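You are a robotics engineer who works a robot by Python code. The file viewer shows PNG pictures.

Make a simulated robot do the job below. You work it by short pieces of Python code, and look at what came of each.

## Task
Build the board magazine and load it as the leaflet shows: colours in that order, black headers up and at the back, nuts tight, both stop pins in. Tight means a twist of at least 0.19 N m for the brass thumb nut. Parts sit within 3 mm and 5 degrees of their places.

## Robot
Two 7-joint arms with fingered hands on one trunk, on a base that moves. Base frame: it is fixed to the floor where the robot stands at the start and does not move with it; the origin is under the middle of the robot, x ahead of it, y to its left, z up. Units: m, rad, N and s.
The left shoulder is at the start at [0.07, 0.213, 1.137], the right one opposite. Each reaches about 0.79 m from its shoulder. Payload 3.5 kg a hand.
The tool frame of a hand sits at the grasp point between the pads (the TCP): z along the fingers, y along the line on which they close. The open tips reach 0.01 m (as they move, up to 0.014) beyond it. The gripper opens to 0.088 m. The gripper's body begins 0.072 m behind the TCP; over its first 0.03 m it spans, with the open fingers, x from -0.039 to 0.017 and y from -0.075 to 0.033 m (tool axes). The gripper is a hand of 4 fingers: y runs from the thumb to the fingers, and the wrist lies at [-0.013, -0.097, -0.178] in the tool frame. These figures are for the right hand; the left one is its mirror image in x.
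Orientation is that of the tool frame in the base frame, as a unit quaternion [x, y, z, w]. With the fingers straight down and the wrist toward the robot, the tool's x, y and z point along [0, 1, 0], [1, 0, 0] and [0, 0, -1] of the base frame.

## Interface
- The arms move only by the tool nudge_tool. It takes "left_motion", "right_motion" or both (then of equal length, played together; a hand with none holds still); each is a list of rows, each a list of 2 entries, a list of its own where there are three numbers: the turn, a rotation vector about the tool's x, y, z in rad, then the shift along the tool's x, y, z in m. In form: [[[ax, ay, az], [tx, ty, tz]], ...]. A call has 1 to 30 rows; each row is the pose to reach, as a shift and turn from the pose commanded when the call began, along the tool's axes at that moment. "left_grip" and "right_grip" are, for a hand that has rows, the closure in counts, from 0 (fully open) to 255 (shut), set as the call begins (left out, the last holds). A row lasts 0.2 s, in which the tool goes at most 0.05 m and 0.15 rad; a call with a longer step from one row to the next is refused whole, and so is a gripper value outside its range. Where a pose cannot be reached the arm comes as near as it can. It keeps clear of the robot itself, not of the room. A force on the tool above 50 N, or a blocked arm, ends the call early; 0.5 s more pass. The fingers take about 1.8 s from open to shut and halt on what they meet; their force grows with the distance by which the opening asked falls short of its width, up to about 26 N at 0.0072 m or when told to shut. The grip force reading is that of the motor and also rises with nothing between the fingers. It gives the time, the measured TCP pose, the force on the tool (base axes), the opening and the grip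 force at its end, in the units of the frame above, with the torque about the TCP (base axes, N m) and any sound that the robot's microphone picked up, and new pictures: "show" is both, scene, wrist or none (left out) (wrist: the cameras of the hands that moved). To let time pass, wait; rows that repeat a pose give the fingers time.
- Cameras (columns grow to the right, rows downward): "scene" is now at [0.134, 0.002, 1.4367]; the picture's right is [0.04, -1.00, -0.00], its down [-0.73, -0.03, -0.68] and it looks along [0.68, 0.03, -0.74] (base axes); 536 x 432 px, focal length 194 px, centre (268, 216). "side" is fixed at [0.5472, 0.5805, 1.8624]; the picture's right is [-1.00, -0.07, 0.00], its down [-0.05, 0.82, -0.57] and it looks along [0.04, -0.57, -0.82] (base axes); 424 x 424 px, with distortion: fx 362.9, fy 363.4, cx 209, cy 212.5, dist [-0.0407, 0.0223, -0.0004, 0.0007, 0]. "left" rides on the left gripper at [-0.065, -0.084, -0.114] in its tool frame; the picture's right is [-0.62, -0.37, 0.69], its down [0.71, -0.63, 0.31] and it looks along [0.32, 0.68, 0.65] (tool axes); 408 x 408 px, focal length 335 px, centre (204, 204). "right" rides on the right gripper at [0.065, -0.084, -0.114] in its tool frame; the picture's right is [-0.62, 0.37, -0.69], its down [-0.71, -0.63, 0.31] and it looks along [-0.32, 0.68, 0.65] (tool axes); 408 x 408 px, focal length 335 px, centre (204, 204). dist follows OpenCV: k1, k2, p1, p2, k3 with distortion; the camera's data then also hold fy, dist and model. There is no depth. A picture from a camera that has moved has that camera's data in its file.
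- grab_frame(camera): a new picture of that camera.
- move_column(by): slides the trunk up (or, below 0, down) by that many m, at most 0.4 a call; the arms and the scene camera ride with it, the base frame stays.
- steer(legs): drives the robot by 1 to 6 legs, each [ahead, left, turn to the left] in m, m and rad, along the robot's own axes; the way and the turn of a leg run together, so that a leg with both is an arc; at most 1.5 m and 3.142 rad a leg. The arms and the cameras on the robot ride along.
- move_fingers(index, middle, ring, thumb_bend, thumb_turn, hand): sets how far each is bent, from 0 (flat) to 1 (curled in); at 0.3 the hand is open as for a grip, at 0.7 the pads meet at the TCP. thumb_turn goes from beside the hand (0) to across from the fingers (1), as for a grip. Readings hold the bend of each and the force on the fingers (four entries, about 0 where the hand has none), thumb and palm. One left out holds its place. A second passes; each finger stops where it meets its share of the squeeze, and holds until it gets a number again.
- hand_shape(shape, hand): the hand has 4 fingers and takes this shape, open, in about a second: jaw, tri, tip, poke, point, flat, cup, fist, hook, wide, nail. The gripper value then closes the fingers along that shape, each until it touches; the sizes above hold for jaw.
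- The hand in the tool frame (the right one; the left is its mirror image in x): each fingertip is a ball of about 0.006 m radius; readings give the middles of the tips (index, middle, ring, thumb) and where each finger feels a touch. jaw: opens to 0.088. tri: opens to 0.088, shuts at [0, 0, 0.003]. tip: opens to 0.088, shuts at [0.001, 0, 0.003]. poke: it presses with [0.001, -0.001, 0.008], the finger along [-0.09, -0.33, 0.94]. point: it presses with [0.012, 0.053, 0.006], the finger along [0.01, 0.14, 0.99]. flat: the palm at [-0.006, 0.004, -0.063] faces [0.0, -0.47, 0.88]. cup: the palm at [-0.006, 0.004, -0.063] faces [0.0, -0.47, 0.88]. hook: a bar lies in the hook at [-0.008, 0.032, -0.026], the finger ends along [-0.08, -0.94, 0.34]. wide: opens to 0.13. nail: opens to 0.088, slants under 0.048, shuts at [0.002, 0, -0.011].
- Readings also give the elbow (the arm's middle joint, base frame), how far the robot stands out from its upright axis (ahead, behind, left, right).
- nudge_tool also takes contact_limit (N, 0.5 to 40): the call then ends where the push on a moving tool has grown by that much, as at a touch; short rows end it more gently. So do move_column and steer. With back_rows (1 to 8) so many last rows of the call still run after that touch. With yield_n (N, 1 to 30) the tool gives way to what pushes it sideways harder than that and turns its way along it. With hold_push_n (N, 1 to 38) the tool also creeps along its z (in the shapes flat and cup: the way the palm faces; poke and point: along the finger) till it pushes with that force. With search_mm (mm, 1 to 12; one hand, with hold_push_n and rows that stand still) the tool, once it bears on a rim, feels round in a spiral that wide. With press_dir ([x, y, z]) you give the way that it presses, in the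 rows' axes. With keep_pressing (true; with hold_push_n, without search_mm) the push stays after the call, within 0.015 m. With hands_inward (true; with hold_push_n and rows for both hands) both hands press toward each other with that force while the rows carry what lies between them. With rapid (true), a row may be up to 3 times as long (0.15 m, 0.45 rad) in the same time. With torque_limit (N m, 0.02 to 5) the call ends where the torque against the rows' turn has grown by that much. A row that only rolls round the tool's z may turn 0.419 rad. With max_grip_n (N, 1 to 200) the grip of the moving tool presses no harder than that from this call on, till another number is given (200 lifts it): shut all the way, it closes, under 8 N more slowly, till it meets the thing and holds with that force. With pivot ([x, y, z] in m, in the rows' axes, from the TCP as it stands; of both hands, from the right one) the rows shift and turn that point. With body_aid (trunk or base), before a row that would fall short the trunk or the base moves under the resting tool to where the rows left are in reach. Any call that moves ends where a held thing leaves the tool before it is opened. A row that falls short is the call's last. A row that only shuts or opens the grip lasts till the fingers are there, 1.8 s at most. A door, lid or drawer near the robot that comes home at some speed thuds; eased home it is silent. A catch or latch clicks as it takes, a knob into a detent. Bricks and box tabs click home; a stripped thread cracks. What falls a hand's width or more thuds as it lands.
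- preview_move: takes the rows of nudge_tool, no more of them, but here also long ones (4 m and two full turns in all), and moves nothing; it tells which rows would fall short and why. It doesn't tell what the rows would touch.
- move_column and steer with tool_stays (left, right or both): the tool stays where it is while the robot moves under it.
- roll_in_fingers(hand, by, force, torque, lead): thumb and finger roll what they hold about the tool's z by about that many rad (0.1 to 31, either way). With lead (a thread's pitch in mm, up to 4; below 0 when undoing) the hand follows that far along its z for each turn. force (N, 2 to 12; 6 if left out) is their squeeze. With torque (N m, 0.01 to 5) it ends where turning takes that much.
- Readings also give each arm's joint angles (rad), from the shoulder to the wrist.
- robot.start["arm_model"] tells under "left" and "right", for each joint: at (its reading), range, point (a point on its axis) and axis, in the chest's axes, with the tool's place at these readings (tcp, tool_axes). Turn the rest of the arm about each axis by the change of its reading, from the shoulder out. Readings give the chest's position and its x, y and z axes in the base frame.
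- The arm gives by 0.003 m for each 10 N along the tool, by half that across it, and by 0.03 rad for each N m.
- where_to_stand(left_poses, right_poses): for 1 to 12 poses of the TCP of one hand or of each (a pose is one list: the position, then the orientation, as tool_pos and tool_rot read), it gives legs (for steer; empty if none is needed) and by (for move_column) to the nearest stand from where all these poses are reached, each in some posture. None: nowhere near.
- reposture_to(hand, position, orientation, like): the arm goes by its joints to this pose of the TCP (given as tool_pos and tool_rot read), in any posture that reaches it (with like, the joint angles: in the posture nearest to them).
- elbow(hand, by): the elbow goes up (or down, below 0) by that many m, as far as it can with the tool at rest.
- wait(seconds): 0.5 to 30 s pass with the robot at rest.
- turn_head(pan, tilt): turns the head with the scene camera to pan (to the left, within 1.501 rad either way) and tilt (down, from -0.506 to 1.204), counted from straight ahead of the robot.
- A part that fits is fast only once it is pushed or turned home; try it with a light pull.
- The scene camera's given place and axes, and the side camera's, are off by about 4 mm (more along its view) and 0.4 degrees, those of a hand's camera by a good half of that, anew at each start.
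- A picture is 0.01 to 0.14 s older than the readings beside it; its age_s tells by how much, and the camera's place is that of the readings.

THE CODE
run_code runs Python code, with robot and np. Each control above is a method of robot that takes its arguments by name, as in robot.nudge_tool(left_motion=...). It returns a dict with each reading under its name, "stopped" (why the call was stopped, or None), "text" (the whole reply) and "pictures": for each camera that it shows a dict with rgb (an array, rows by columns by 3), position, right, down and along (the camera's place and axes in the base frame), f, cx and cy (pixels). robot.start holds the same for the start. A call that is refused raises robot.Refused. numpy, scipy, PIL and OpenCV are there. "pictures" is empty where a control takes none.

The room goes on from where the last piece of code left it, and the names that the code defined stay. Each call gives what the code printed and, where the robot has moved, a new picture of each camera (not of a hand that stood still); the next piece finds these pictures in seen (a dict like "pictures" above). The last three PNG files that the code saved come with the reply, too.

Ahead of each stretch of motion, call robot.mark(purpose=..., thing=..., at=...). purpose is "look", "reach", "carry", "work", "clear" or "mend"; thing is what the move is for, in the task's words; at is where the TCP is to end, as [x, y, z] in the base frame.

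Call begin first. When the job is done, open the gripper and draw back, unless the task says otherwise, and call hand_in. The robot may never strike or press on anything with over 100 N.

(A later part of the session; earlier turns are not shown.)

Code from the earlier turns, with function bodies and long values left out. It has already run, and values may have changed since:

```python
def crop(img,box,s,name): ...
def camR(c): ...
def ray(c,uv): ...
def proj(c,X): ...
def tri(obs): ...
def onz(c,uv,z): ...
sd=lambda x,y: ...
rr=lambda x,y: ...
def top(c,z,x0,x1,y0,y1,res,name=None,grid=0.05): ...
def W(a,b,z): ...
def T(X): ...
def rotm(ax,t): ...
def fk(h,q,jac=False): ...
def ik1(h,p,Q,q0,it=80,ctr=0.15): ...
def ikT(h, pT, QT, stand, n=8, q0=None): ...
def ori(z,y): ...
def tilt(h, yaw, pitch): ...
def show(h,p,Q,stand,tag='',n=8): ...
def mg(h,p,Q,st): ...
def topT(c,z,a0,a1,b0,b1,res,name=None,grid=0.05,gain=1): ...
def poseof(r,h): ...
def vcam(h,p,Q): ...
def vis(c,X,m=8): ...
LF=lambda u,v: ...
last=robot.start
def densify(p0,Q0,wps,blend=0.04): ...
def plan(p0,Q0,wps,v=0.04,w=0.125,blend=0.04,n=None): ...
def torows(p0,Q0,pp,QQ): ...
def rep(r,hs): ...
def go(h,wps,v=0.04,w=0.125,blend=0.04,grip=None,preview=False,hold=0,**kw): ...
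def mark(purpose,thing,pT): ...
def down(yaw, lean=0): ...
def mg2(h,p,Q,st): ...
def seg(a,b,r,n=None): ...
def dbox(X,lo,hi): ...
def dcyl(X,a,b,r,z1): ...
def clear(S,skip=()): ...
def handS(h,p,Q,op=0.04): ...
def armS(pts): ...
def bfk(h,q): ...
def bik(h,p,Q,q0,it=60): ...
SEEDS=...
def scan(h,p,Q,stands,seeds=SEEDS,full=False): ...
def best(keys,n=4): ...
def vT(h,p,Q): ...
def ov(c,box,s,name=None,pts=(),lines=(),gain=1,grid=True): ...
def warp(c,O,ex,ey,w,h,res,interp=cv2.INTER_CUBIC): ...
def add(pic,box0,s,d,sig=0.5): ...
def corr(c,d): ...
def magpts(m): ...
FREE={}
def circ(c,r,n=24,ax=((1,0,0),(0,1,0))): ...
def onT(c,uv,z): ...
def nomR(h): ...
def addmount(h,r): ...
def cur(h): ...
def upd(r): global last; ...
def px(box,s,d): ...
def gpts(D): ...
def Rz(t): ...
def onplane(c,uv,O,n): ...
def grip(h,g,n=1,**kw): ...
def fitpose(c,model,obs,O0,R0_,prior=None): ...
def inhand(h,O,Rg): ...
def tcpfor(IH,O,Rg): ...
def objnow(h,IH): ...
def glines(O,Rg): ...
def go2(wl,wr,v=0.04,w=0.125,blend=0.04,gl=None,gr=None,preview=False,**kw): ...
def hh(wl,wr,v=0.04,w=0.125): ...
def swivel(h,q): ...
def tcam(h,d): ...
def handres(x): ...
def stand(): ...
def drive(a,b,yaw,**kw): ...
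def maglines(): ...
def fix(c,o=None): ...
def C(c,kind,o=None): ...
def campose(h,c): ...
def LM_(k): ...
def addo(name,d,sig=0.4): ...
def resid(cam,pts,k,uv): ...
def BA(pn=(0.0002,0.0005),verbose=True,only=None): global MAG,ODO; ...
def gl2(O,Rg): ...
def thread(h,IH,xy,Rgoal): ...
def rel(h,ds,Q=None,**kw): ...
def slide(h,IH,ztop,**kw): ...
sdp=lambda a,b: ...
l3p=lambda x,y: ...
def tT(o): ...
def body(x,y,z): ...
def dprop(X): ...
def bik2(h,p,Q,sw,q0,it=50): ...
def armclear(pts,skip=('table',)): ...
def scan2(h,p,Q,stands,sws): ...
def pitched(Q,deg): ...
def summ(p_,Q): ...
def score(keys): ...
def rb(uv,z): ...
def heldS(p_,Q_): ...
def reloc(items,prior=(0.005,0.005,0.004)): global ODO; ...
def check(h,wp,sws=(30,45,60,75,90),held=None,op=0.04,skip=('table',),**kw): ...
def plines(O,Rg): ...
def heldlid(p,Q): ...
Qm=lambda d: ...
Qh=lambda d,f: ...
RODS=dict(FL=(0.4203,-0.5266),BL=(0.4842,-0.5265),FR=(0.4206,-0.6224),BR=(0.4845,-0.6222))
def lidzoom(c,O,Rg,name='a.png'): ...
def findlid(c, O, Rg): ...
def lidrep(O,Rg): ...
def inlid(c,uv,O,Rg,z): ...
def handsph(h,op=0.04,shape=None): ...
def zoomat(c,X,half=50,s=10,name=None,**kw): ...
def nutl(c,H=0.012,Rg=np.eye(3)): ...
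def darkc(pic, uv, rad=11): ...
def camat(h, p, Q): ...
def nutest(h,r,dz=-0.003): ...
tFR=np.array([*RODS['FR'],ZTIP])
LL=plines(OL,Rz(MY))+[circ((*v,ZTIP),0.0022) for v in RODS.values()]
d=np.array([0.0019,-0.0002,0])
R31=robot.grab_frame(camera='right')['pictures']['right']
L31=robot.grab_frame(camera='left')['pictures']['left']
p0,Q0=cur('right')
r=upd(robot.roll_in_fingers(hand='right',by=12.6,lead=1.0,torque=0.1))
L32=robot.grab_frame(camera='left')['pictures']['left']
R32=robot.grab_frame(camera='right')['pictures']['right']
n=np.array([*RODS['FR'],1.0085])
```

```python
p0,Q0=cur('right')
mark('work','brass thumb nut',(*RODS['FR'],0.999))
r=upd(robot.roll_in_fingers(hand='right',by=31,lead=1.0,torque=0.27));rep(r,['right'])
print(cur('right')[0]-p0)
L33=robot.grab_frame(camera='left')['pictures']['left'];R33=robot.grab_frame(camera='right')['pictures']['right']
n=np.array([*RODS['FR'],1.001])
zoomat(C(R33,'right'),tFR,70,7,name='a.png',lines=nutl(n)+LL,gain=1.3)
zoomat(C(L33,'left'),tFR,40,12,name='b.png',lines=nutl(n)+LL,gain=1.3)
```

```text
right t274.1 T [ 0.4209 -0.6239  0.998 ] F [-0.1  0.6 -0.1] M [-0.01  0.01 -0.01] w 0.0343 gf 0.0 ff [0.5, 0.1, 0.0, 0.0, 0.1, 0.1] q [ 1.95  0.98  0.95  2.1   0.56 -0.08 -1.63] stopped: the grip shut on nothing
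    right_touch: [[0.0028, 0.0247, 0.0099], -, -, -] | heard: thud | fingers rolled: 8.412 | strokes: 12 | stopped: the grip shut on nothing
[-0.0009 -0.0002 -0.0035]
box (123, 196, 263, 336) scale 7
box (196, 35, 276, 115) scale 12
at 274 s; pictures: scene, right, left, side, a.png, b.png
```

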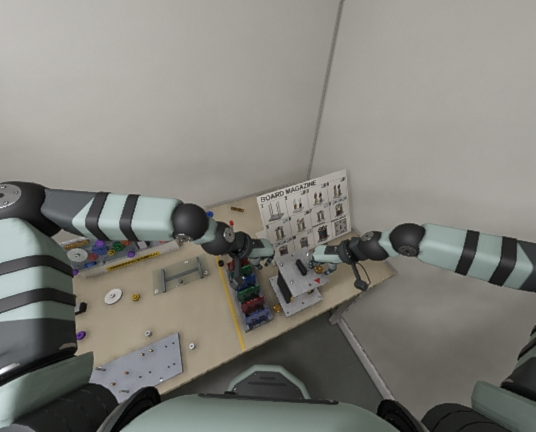

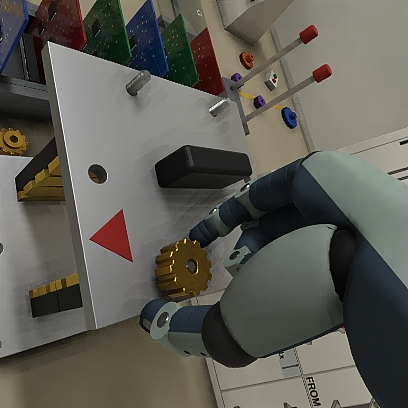

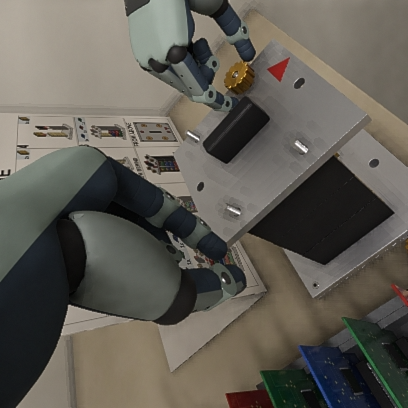

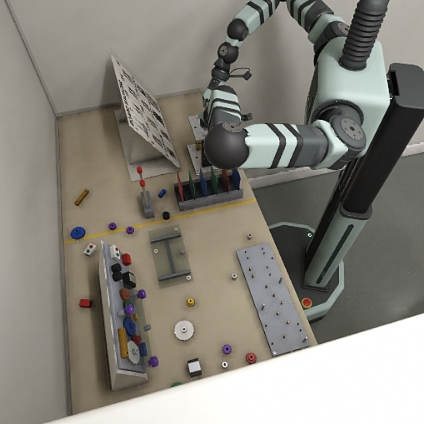

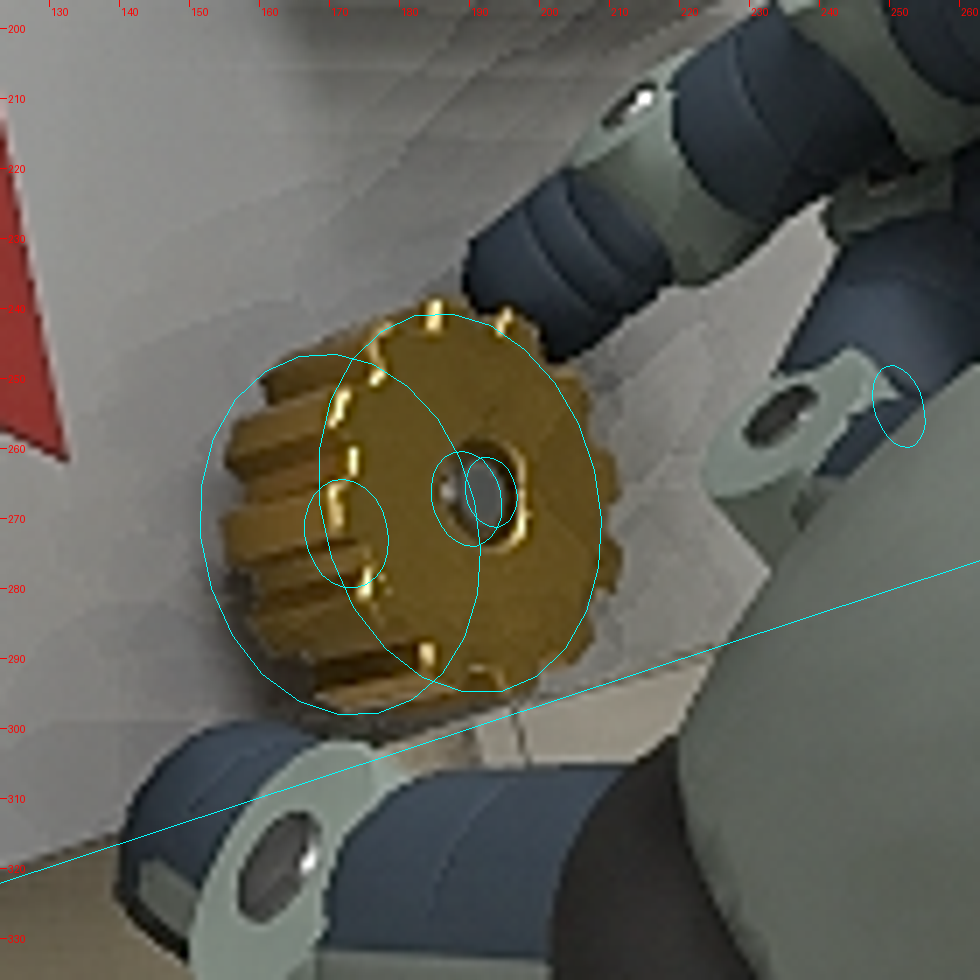

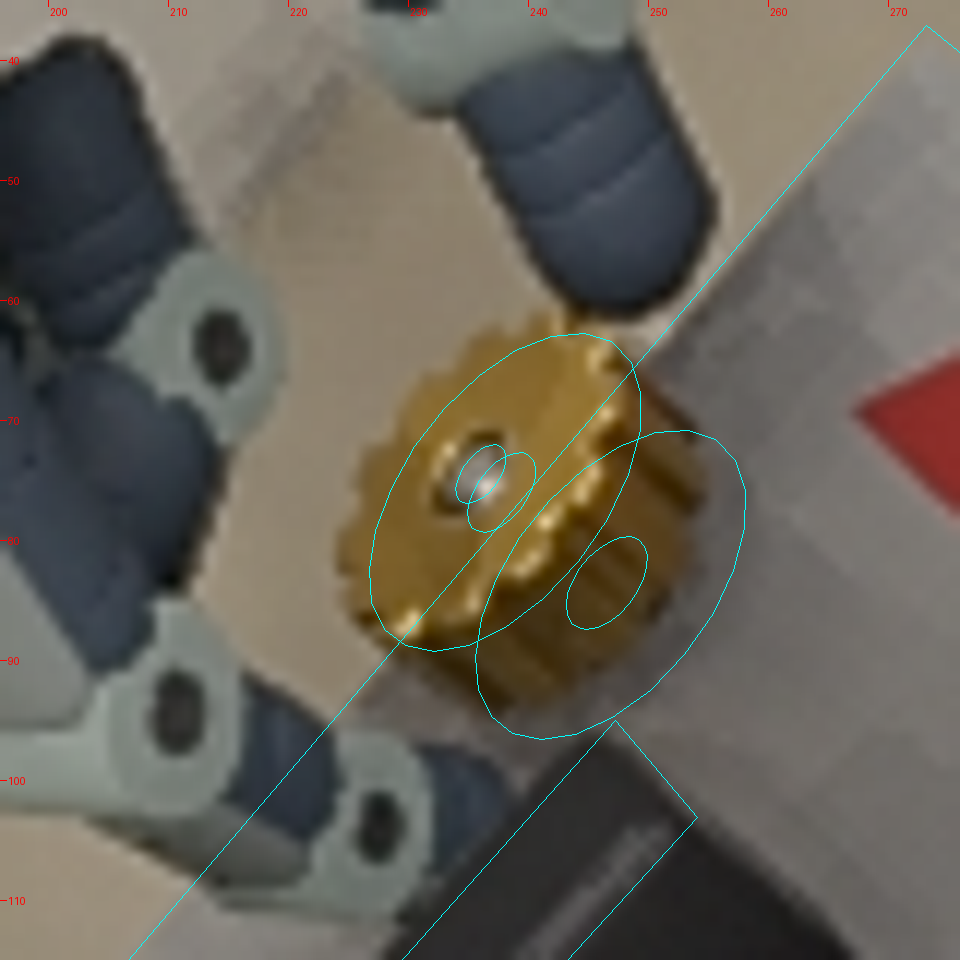

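```python
print(r['text'])
S33=robot.grab_frame(camera='scene')['pictures']['scene']
ov(C(R33,'right'),(0,0,230,200),4.6,'a.png',gain=1.3)
ov(C(S33,'scene'),(220,240,340,340),9,'b.png',gain=1.2)
ov(C(L33,'left'),(200,140,408,408),4,'c.png',gain=1.3)
```

```text
time: 274.1
left_tool_pos: [0.5964, -0.2784, 1.0558]
left_tool_rot: [0.978, 0.207, 0.0, -0.002]
left_wrist_force: [0.9, -0.4, 0.2]
left_wrist_torque: [0.0, 0.0, -0.02]
left_gripper_width: 0.0118
left_finger_force: 0.1
left_shape: tip
left_bend: [0.63, 0.93, 0.95, 0.66, 1.0]
left_finger forces: [0.0, 0.1, 0.0, 0.0, 0.0, 0.0]
left_fingertips: [[-0.0009, 0.0126, 0.0026], [0.0073, -0.0033, -0.0401], [0.0214, -0.0063, -0.0468], [0.0003, -0.0107, 0.0019]]
left_joint angles: [1.969, 0.621, 1.211, 2.218, 0.731, 0.157, -1.03]
left_elbow: [0.5457, 0.0699, 1.3529]
right_tool_pos: [0.5995, -0.455, 0.998]
right_tool_rot: [0.268, 0.964, -0.001, 0.0]
right_wrist_force: [-0.3, 0.5, -0.1]
right_wrist_torque: [-0.01, 0.01, -0.01]
right_gripper_width: 0.0343
right_finger_force: 0.0
right_shape: tip
right_bend: [0.54, 0.93, 0.95, 0.54, 1.0]
right_finger forces: [0.5, 0.1, 0.0, 0.0, 0.1, 0.1]
right_fingertips: [[0.0, 0.0233, 0.0033], [-0.0068, -0.0027, -0.0395], [-0.0206, -0.0059, -0.0464], [0.0005, -0.0234, 0.0023]]
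right_touch: [[0.0028, 0.0247, 0.0099], -, -, -]
right_joint angles: [1.946, 0.983, 0.946, 2.1, 0.559, -0.077, -1.632]
right_elbow: [0.3838, -0.7242, 1.314]
trunk travel left (down, up): [-0.826, 0.014]
robot x, y, heading: [0.1911, -0.2544, -0.121]
stands out: [0.475, 0.265, 0.431, 0.52]
chest position: [0.1952, -0.2529, 1.2624]
chest axes: [[0.9924, -0.1231, -0.003], [0.1231, 0.9924, 0.0005], [0.0029, -0.0009, 1.0]]
head pan, tilt: [0.038, 0.824]
heard: thud
fingers rolled: 8.412
strokes: 12
stopped: the grip shut on nothing
at 274 s; pictures: a.png, b.png, c.png
```

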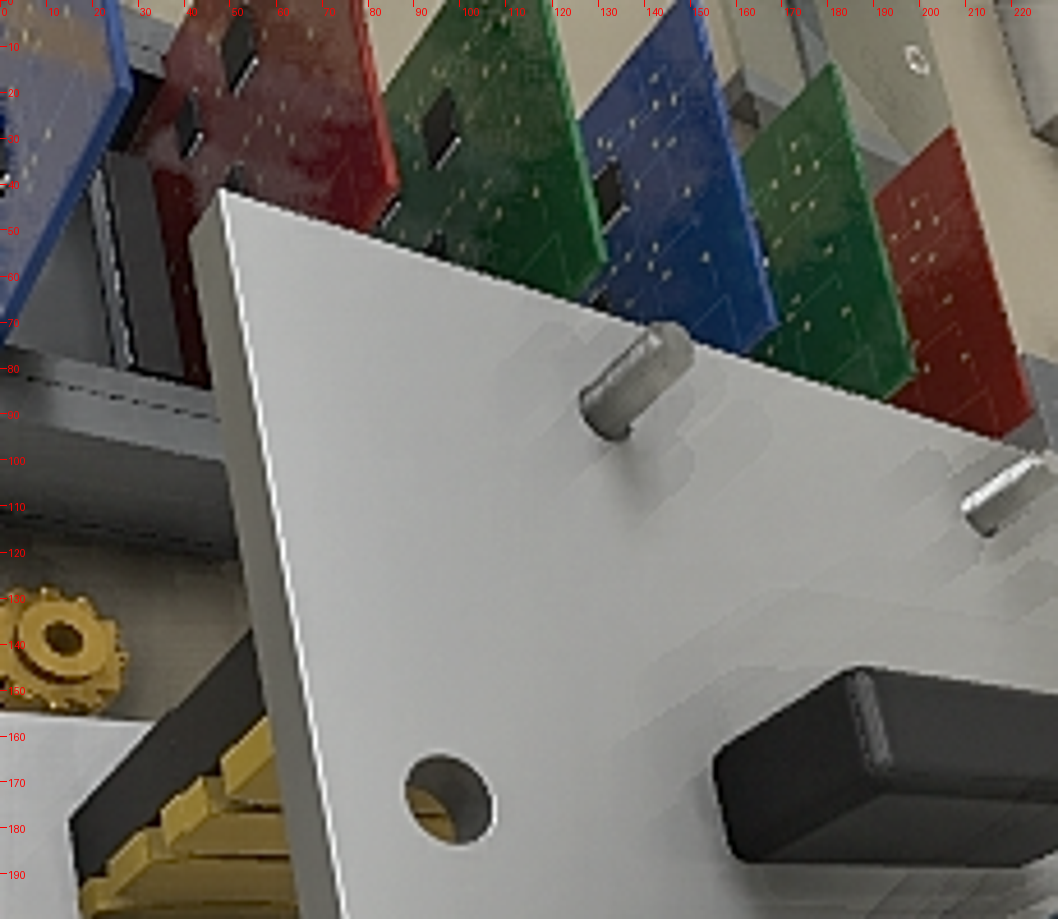

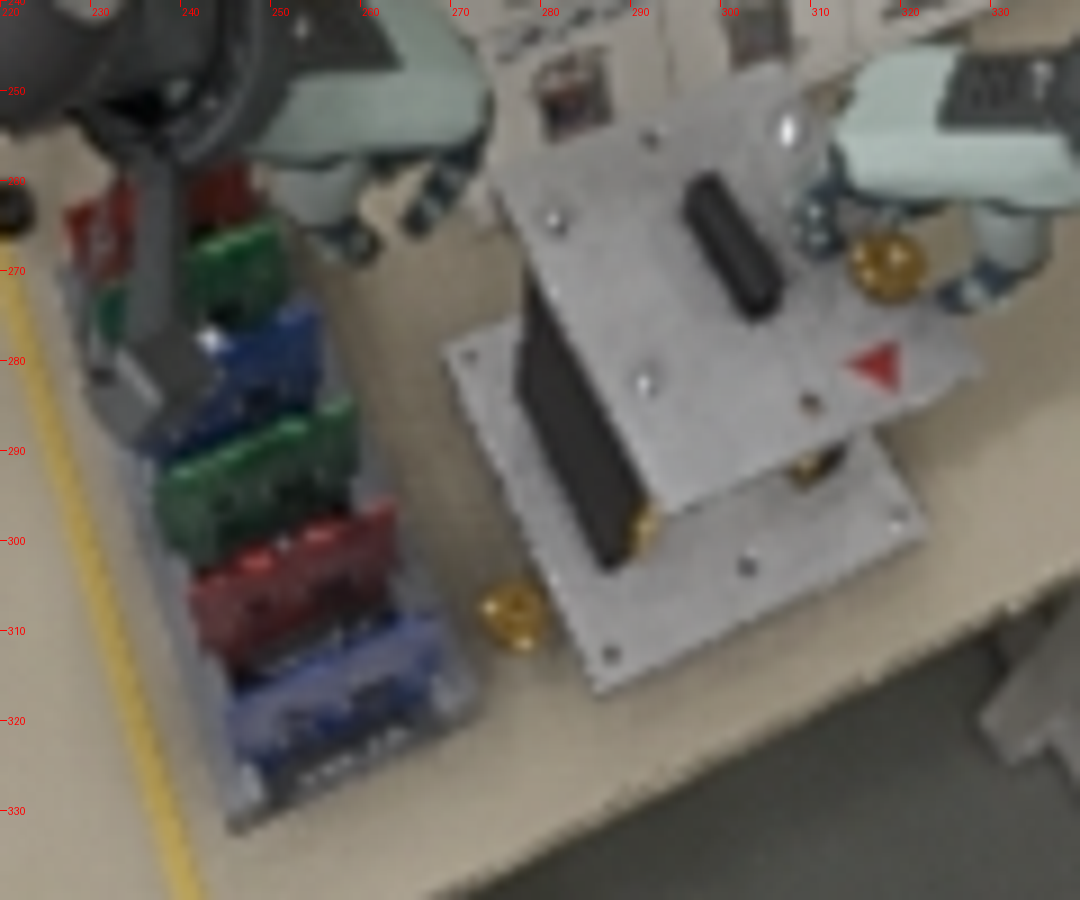

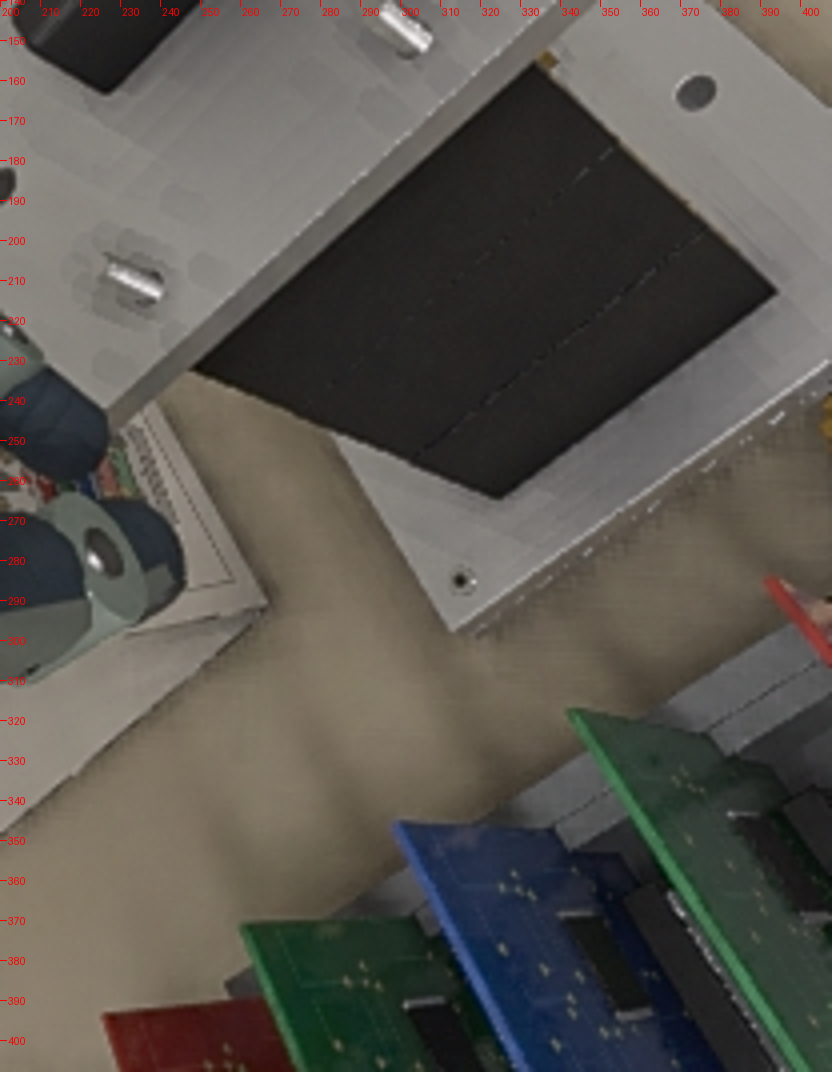

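```python
NF=onT(C(R33,'right'),(63/4.6,637/4.6),0.836);print(NF,onT(C(S33,'scene'),(277.2,307.6),0.835))
mark('work','brass thumb nut',(*RODS['FR'],1.001))
r=rel('right',[(0.0003,0.0007,0.0025)])
p0,Q0=cur('right');print(p0)
r=upd(robot.roll_in_fingers(hand='right',by=12,lead=1.0,torque=0.27));rep(r,['right'])
print(cur('right')[0]-p0)
L34=robot.grab_frame(camera='left')['pictures']['left'];R34=robot.grab_frame(camera='right')['pictures']['right']
n=np.array([*RODS['FR'],1.003])
zoomat(C(R34,'right'),tFR,70,7,name='a.png',lines=nutl(n,0.01)+LL,gain=1.3)
zoomat(C(L34,'left'),tFR,40,12,name='b.png',lines=nutl(n,0.01)+LL,gain=1.3)
```

```text
[ 0.4139 -0.4837  0.836 ] [ 0.4152 -0.4795  0.835 ]
right t275.1 T [ 0.4223 -0.6235  0.9995] F [-0.4 -0.3 -0.3] M [-0.    0.02  0.  ] w 0.0345 gf 0.0 ff [0.0, 0.0, 0.1, 0.1, 0.0, 0.1] q [ 1.95  0.98  0.95  2.1   0.56 -0.08 -1.63] stopped: None
    right joints allow a turn about the tool's z of: [4.887, -2.269]
[ 0.4218 -0.6214  1.0004]
right t309.0 T [ 0.4264 -0.6353  0.9971] F [ 1.5 -0.1  1.7] M [ 0.04 -0.09  0.03] w 0.0353 gf 0.1 ff [0.0, 0.1, 0.1, 0.1, 3.4, 0.0] q [ 2.03 -0.15  0.57  1.44  1.29 -0.92  1.85] stopped: it turns too hard, or the strokes slip, at about 0.14 N m
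    left_mean force: [-0.17, 0.07, -0.11] | right_mean force: [0.13, -0.2, 2.73] | right_touch: [-, -, -, [0.0029, -0.0281, 0.01]] | fingers rolled: 4.677 | strokes: 4 | stopped: it turns too hard, or the strokes slip, at about 0.14 N m
[ 0.0054 -0.0118 -0.003 ]
box (143, 214, 283, 354) scale 7
box (195, 34, 275, 114) scale 12
at 310 s; pictures: scene, right, left, side, a.png, b.png
```

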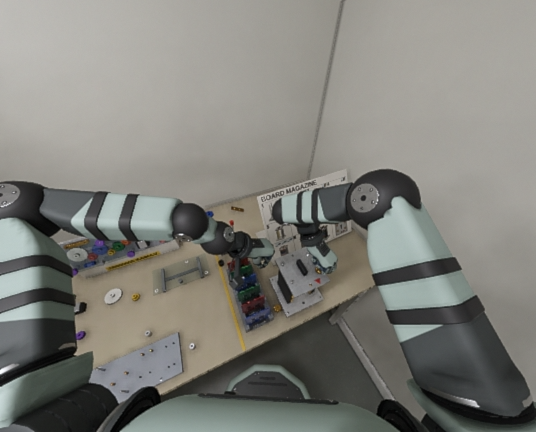

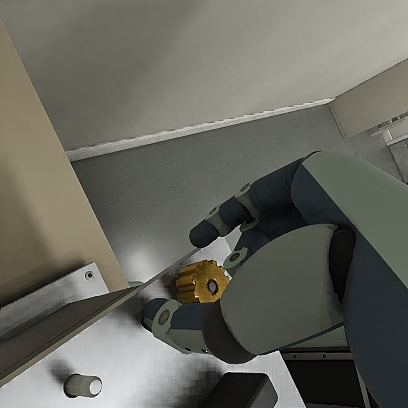

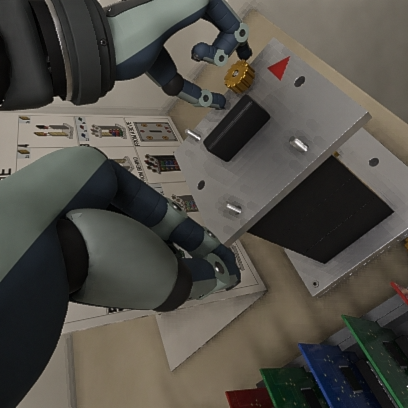

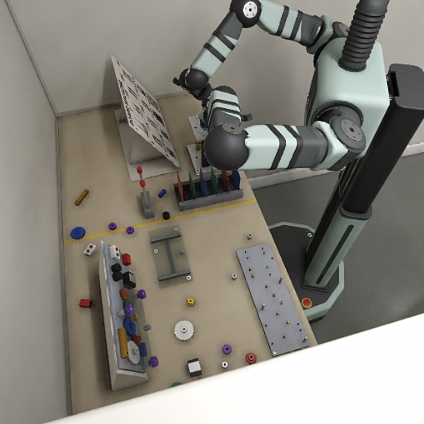

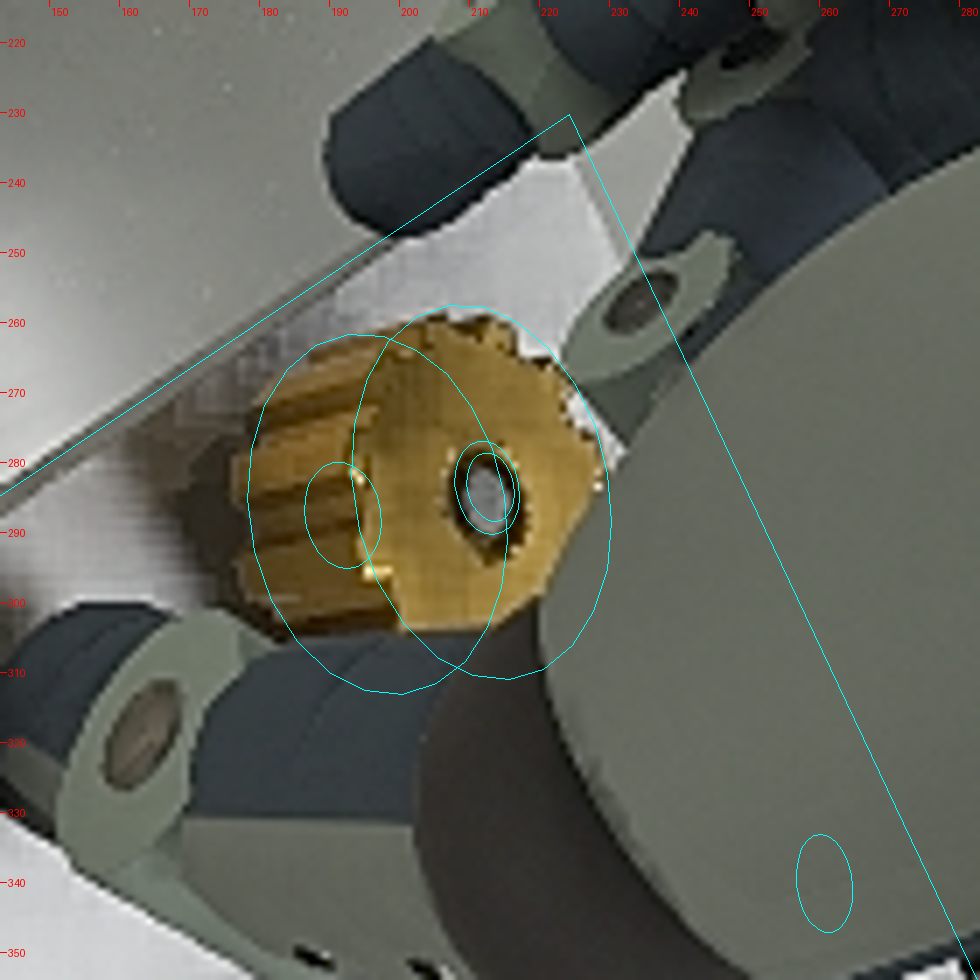

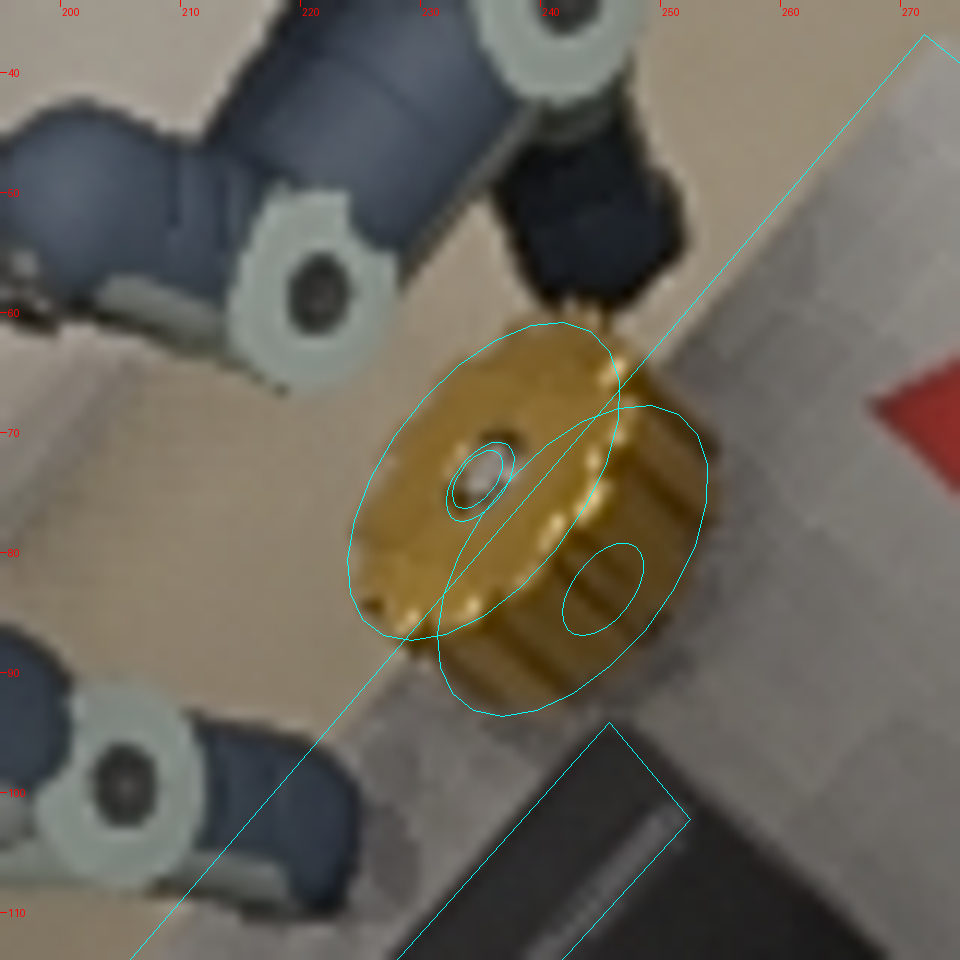

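```python
p0,Q0=cur('right');print(p0,Q0,np.degrees(np.arctan2(Q0[1,1],Q0[0,1])),swivel('right',last['right_joint angles']))
stn=stand()
ZH=0.998
def sidep(h,k,yaw,lam=55):
    Q=down(yaw,lam if h=='right' else -lam);return np.array([*RODS[k],ZH])-Q@np.array([0,0,0.0027]),Q
for h,k in (('right','FR'),('right','BR'),('left','FL'),('left','BL')):
  for lam in (45,60):
    print(h,k,lam,[(y,round(float(scan(h,*sidep(h,k,y,lam),[stn],seeds=SEEDS[:3])[0]),2),round(1000*clear(handS(h,*sidep(h,k,y,lam),0.03)[[i for i in range(len(handsph(h,0.03))) if handsph(h,0.03)[i,2]<-0.008]],('table','rod'+k))[0])) for y in range(-60,61,20)])
S34=robot.grab_frame(camera='scene')['pictures']['scene']
ov(C(S34,'scene'),(180,150,420,350),4.5,'a.png',pts=[FREE[k] for k in ('lTL','lTR','lBL','lBR','p1','p2','sFL','sFR','HF')])
```

```text
[ 0.4271 -0.6335  0.9975] [[ 0.394  -0.9191  0.0012]
 [-0.9191 -0.394  -0.004 ]
 [ 0.0042  0.0004 -1.    ]] -156.79564971775994 (10, np.float64(0.16))
right FR 45 [(-60, 0.05, 8), (-40, 0.16, 8), (-20, 0.34, 8), (0, 0.56, 8), (20, 0.8, 8), (40, 0.96, -1), (60, 0.65, -9)]
right FR 60 [(-60, 0.11, 2), (-40, 0.25, 6), (-20, 0.46, 6), (0, 0.71, 6), (20, 0.99, 6), (40, 0.69, -7), (60, 0.36, -14)]
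right BR 45 [(-60, 0.25, 8), (-40, 0.34, 8), (-20, 0.53, 8), (0, 0.77, 8), (20, 1.05, 8), (40, 0.79, 9), (60, 0.42, 11)]
right BR 60 [(-60, 0.29, 2), (-40, 0.41, 2), (-20, 0.63, 6), (0, 0.92, 6), (20, 0.9, 6), (40, 0.48, 4), (60, -1.0, -3)]
left FL 45 [(-60, 0.5, -9), (-40, 0.32, -1), (-20, 0.22, 8), (0, 0.23, 8), (20, -1.0, 8), (40, -1.0, 8), (60, -1.0, 8)]
left FL 60 [(-60, 0.61, -14), (-40, 0.39, -7), (-20, 0.26, 6), (0, 0.24, 6), (20, 0.05, 6), (40, -1.0, 6), (60, -1.0, 2)]
left BL 45 [(-60, 0.7, 11), (-40, 0.49, 9), (-20, 0.35, 8), (0, 0.32, 8), (20, 0.19, 8), (40, -1.0, 8), (60, -1.0, 8)]
left BL 60 [(-60, 0.82, 4), (-40, 0.56, 5), (-20, 0.39, 6), (0, 0.32, 6), (20, 0.26, 6), (40, -1.0, 2), (60, -1.0, 2)]
at 310 s; pictures: a.png
```

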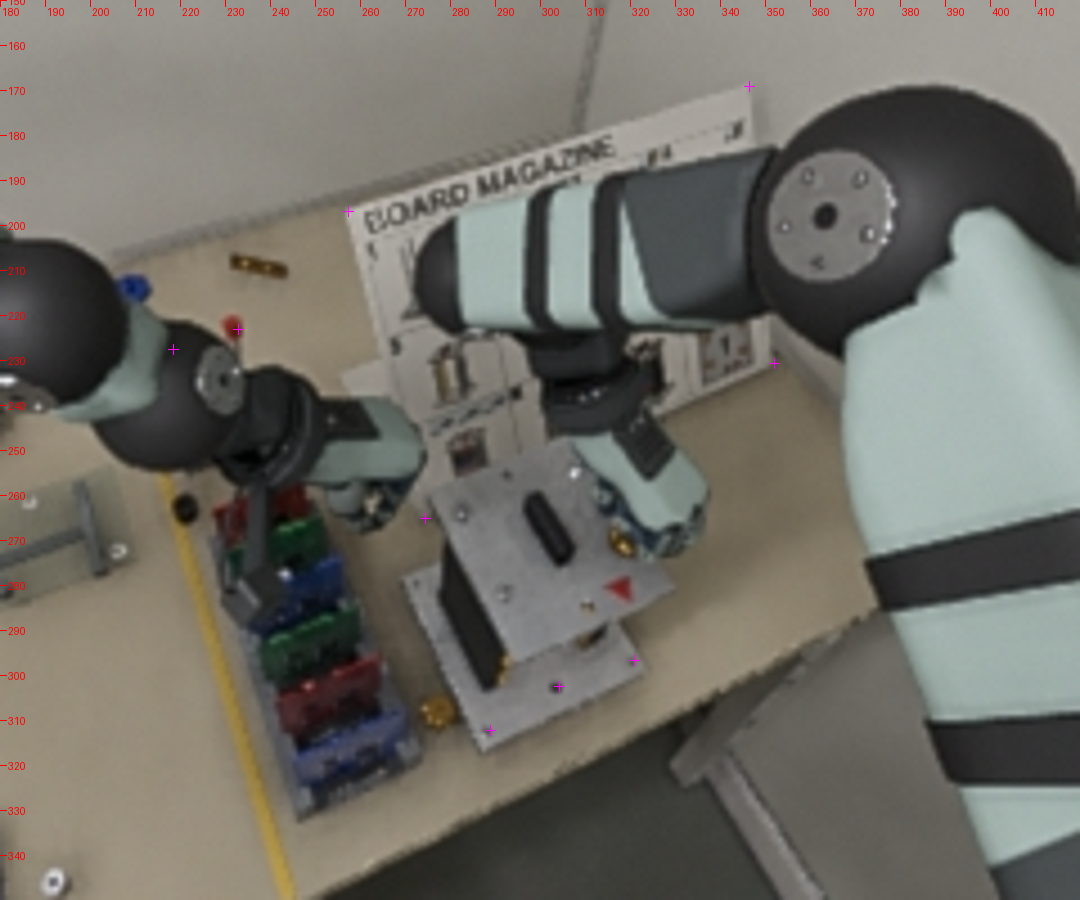

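```python
pS,QS=sidep('right','FR',15,52)
pre=pS-QS[:,2]*0.03
wp=[(p0+[0,-0.003,0.03],Q0),((0.43,-0.655,1.045),down(-110)),((0.43,-0.67,1.045),down(-45,15)),(pre+[0,-0.01,0.012],down(5,45)),(pre,QS)]
check('right',wp,sws=(10,20,30,45,60),w=0.14)
```

```text
[ 0.427 -0.635  1.015] 9 rodFR [ 0.06 -1.   -1.   -1.   -1.  ] [117. 113. 123. 233. 202.] 
[ 0.428 -0.642  1.032] 22 rodFR [ 0.11 -1.   -1.   -1.   -1.  ] [134. 130. 135. 238. 205.] 
[ 0.429 -0.648  1.039] 26 rodFR [ 0.21 -1.   -1.   -1.   -1.  ] [141. 140. 137. 182. 209.] 
[ 0.43  -0.654  1.043] 29 rodFR [ 0.29  0.11 -1.   -1.   -1.  ] [146. 146. 143. 159. 212.] 
[ 0.43  -0.658  1.045] 30 rodFR [ 0.34  0.24  0.05 -1.   -1.  ] [148. 148. 148. 149. 216.] 
[ 0.43  -0.662  1.045] 31 rodFR [ 0.35  0.36  0.2  -1.   -1.  ] [179. 179. 179. 177. 175.] 
[ 0.43  -0.665  1.045] 32 rodFR [ 0.24  0.24  0.25  0.13 -1.  ] [185. 185. 185. 185. 169.] 
[ 0.43  -0.667  1.044] 32 rodFR [0.19 0.19 0.19 0.2  0.21] [192. 192. 192. 171. 142.] 
[ 0.429 -0.667  1.042] 32 rodFR [0.22 0.22 0.22 0.23 0.23] [194. 194. 194. 157. 128.] 
[ 0.429 -0.664  1.038] 31 rodFR [0.35 0.34 0.34 0.34 0.34] [195. 195. 181. 147. 123.] 
[ 0.428 -0.66   1.034] 29 rodFR [0.55 0.53 0.52 0.51 0.51] [157. 160. 160. 137. 119.] 
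[ 0.427 -0.655  1.027] 24 rodFR [0.34 0.55 0.76 0.73 0.72] [117. 123. 128. 131. 116.] 
[ 0.427 -0.647  1.018] 15 rodFR [0.12 0.34 0.6  0.9  0.89] [ 96. 104. 112. 121. 118.] 
[ 0.427 -0.647  1.018] 15 rodFR [0.12 0.34 0.6  0.9  0.89] [ 96. 104. 112. 121. 118.] 
25 rows; every row is in reach
right fingertips at the last pose, as now bent (base frame): [[0.631, -0.463, 1.015], [0.63, -0.509, 1.036], [0.635, -0.522, 1.029], [0.593, -0.488, 1.016]]
at 310 s; pictures: scene, side
```

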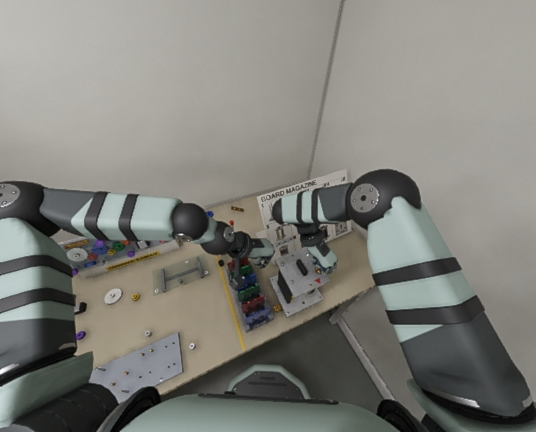

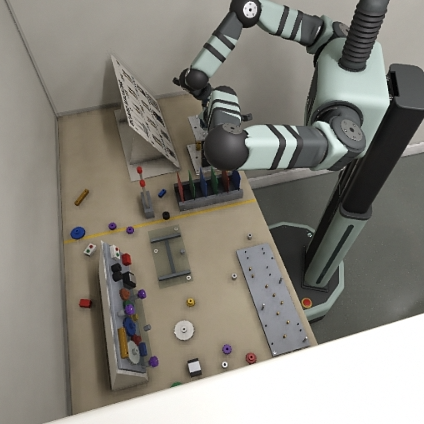

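```python
mark('mend','brass thumb nut',pre)
r=go('right',wp,w=0.14,blend=0.015)
R35=robot.grab_frame(camera='right')['pictures']['right']
n=np.array([*RODS['FR'],1.003])
ov(C(R35,'right'),(0,0,408,408),2.6,'a.png',lines=nutl(n,0.01)+LL)
print(r['right_fingertips'])
```

```text
right t315.6 T [ 0.4256 -0.6498  1.0163] F [ 0.2 -0.5  0.8] M [-0.02 -0.03 -0.01] w 0.0337 gf 0.0 ff [0.0, 0.0, 0.0, 0.0, 0.0, 0.0] q [ 1.98  0.85  0.38  1.65 -0.36 -0.78 -0.68] stopped: None
    right joints allow a turn about the tool's z of: [3.142, -0.698]
    err mm [ 0.  -2.1 -2.6] deg [-0.17  0.1  -0.17]
[[0.0, 0.0233, 0.0033], [-0.0073, -0.0043, -0.04], [-0.021, -0.0062, -0.046], [0.0, -0.0234, 0.0029]]
at 316 s; pictures: scene, right, side, a.png
```

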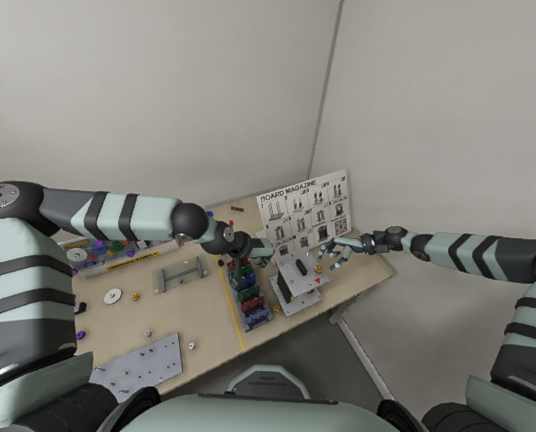

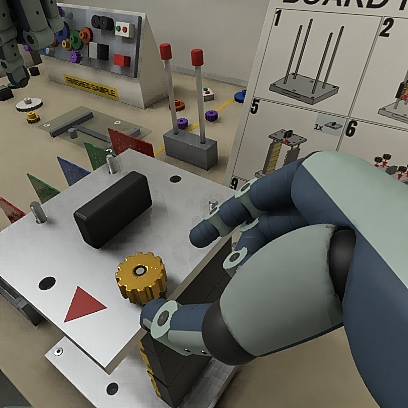

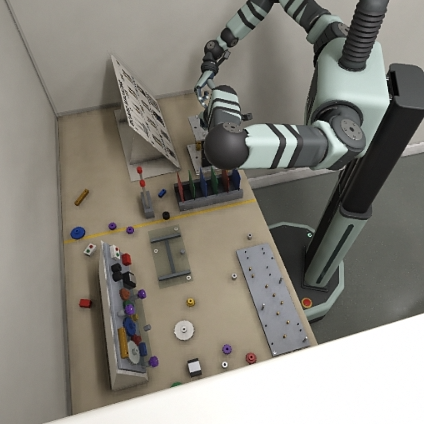

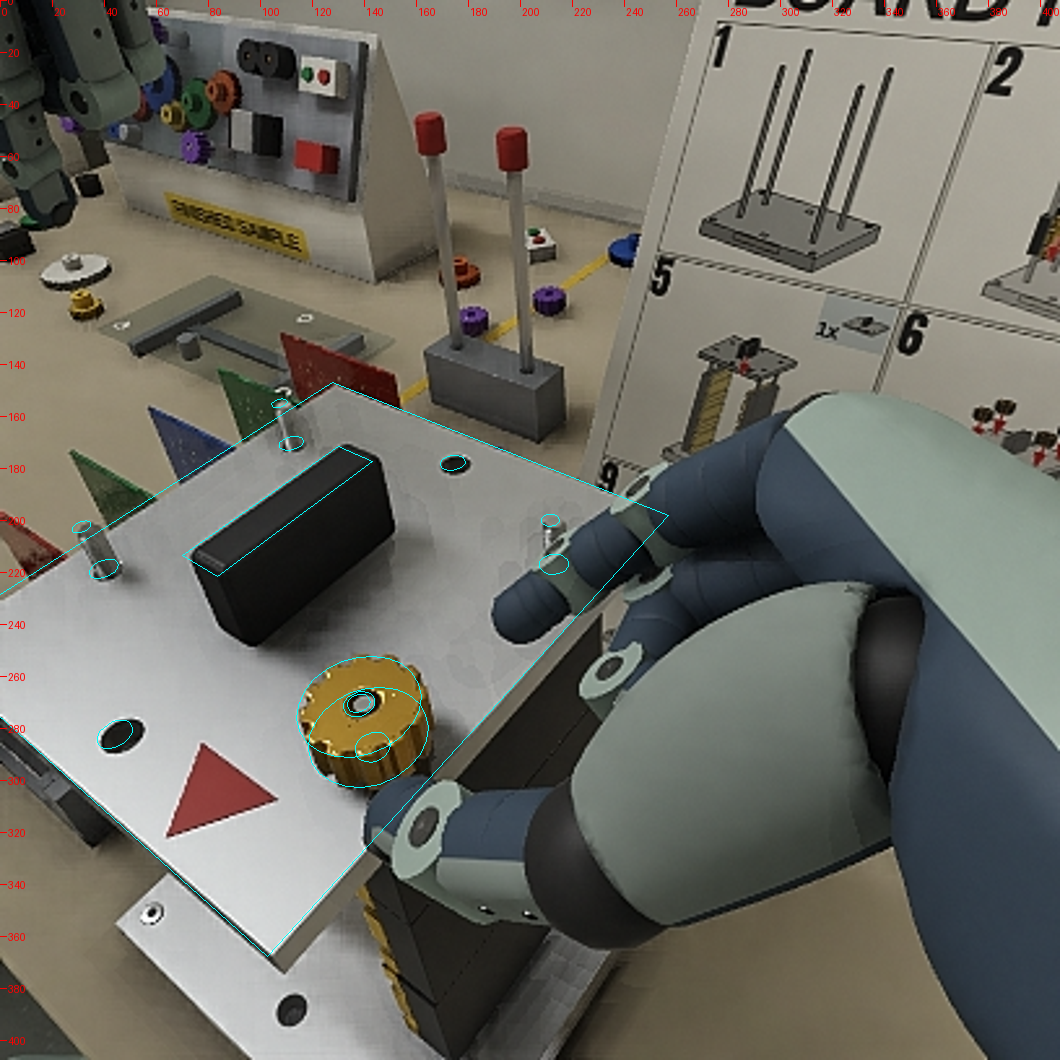

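```python
dn=onT(C(R35,'right'),(139.5,270.6),1.003)-n;print(dn)
pS2=pS+dn*0.7
mark('work','brass thumb nut',pS2)
r=go('right',[(pS2,QS)],v=0.008)
p,Q=cur('right');d=(pS2-p)*0.7
r=rel('right',[d]*5,right_grip=255,max_grip_n=200)
print(r['right_fingertips'])
R36=robot.grab_frame(camera='right')['pictures']['right']
zoomat(C(R36,'right'),n,70,7,name='a.png',lines=nutl(n,0.01),gain=1.3)
L36=robot.grab_frame(camera='left')['pictures']['left']
zoomat(C(L36,'left'),tFR,50,10,name='b.png',gain=1.3)
```

```text
[ 0.0005 -0.0005 -0.    ]
right t318.2 T [ 0.4206 -0.6245  1.0018] F [-0.3  1.2 -0.2] M [ 0.01 -0.03  0.02] w 0.0337 gf 0.1 ff [0.0, 0.0, 0.1, 0.0, 0.0, 0.0] q [ 1.95  0.83  0.38  1.72 -0.36 -0.7  -0.71] stopped: None
    right joints allow a turn about the tool's z of: [3.142, -0.873]
    err mm [0.7 0.3 0.6] deg [ 0.    0.14 -0.06]
right t320.8 T [ 0.4198 -0.624   1.0018] F [-1.3  1.8  2.8] M [ 0.01 -0.    0.11] w 0.0181 gf 25.7 ff [25.3, 0.0, 0.0, 0.0, 25.4, 0.0] q [ 1.95  0.83  0.38  1.71 -0.37 -0.7  -0.71] stopped: None
    left_mean force: [-0.33, 0.21, 0.02] | right_mean force: [-1.6, 1.56, 1.62] | right_touch: [[-0.0002, 0.0132, 0.0024], -, -, [-0.0011, -0.0114, 0.0017]] | right joints allow a turn about the tool's z of: [3.142, -0.873]
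[[0.0, 0.0154, 0.0034], [-0.0062, -0.0032, -0.0485], [-0.0204, -0.0045, -0.0529], [-0.0014, -0.014, 0.0016]]
box (115, 197, 255, 337) scale 7
box (185, 25, 285, 125) scale 10
at 322 s; pictures: scene, right, side, a.png, b.png
```

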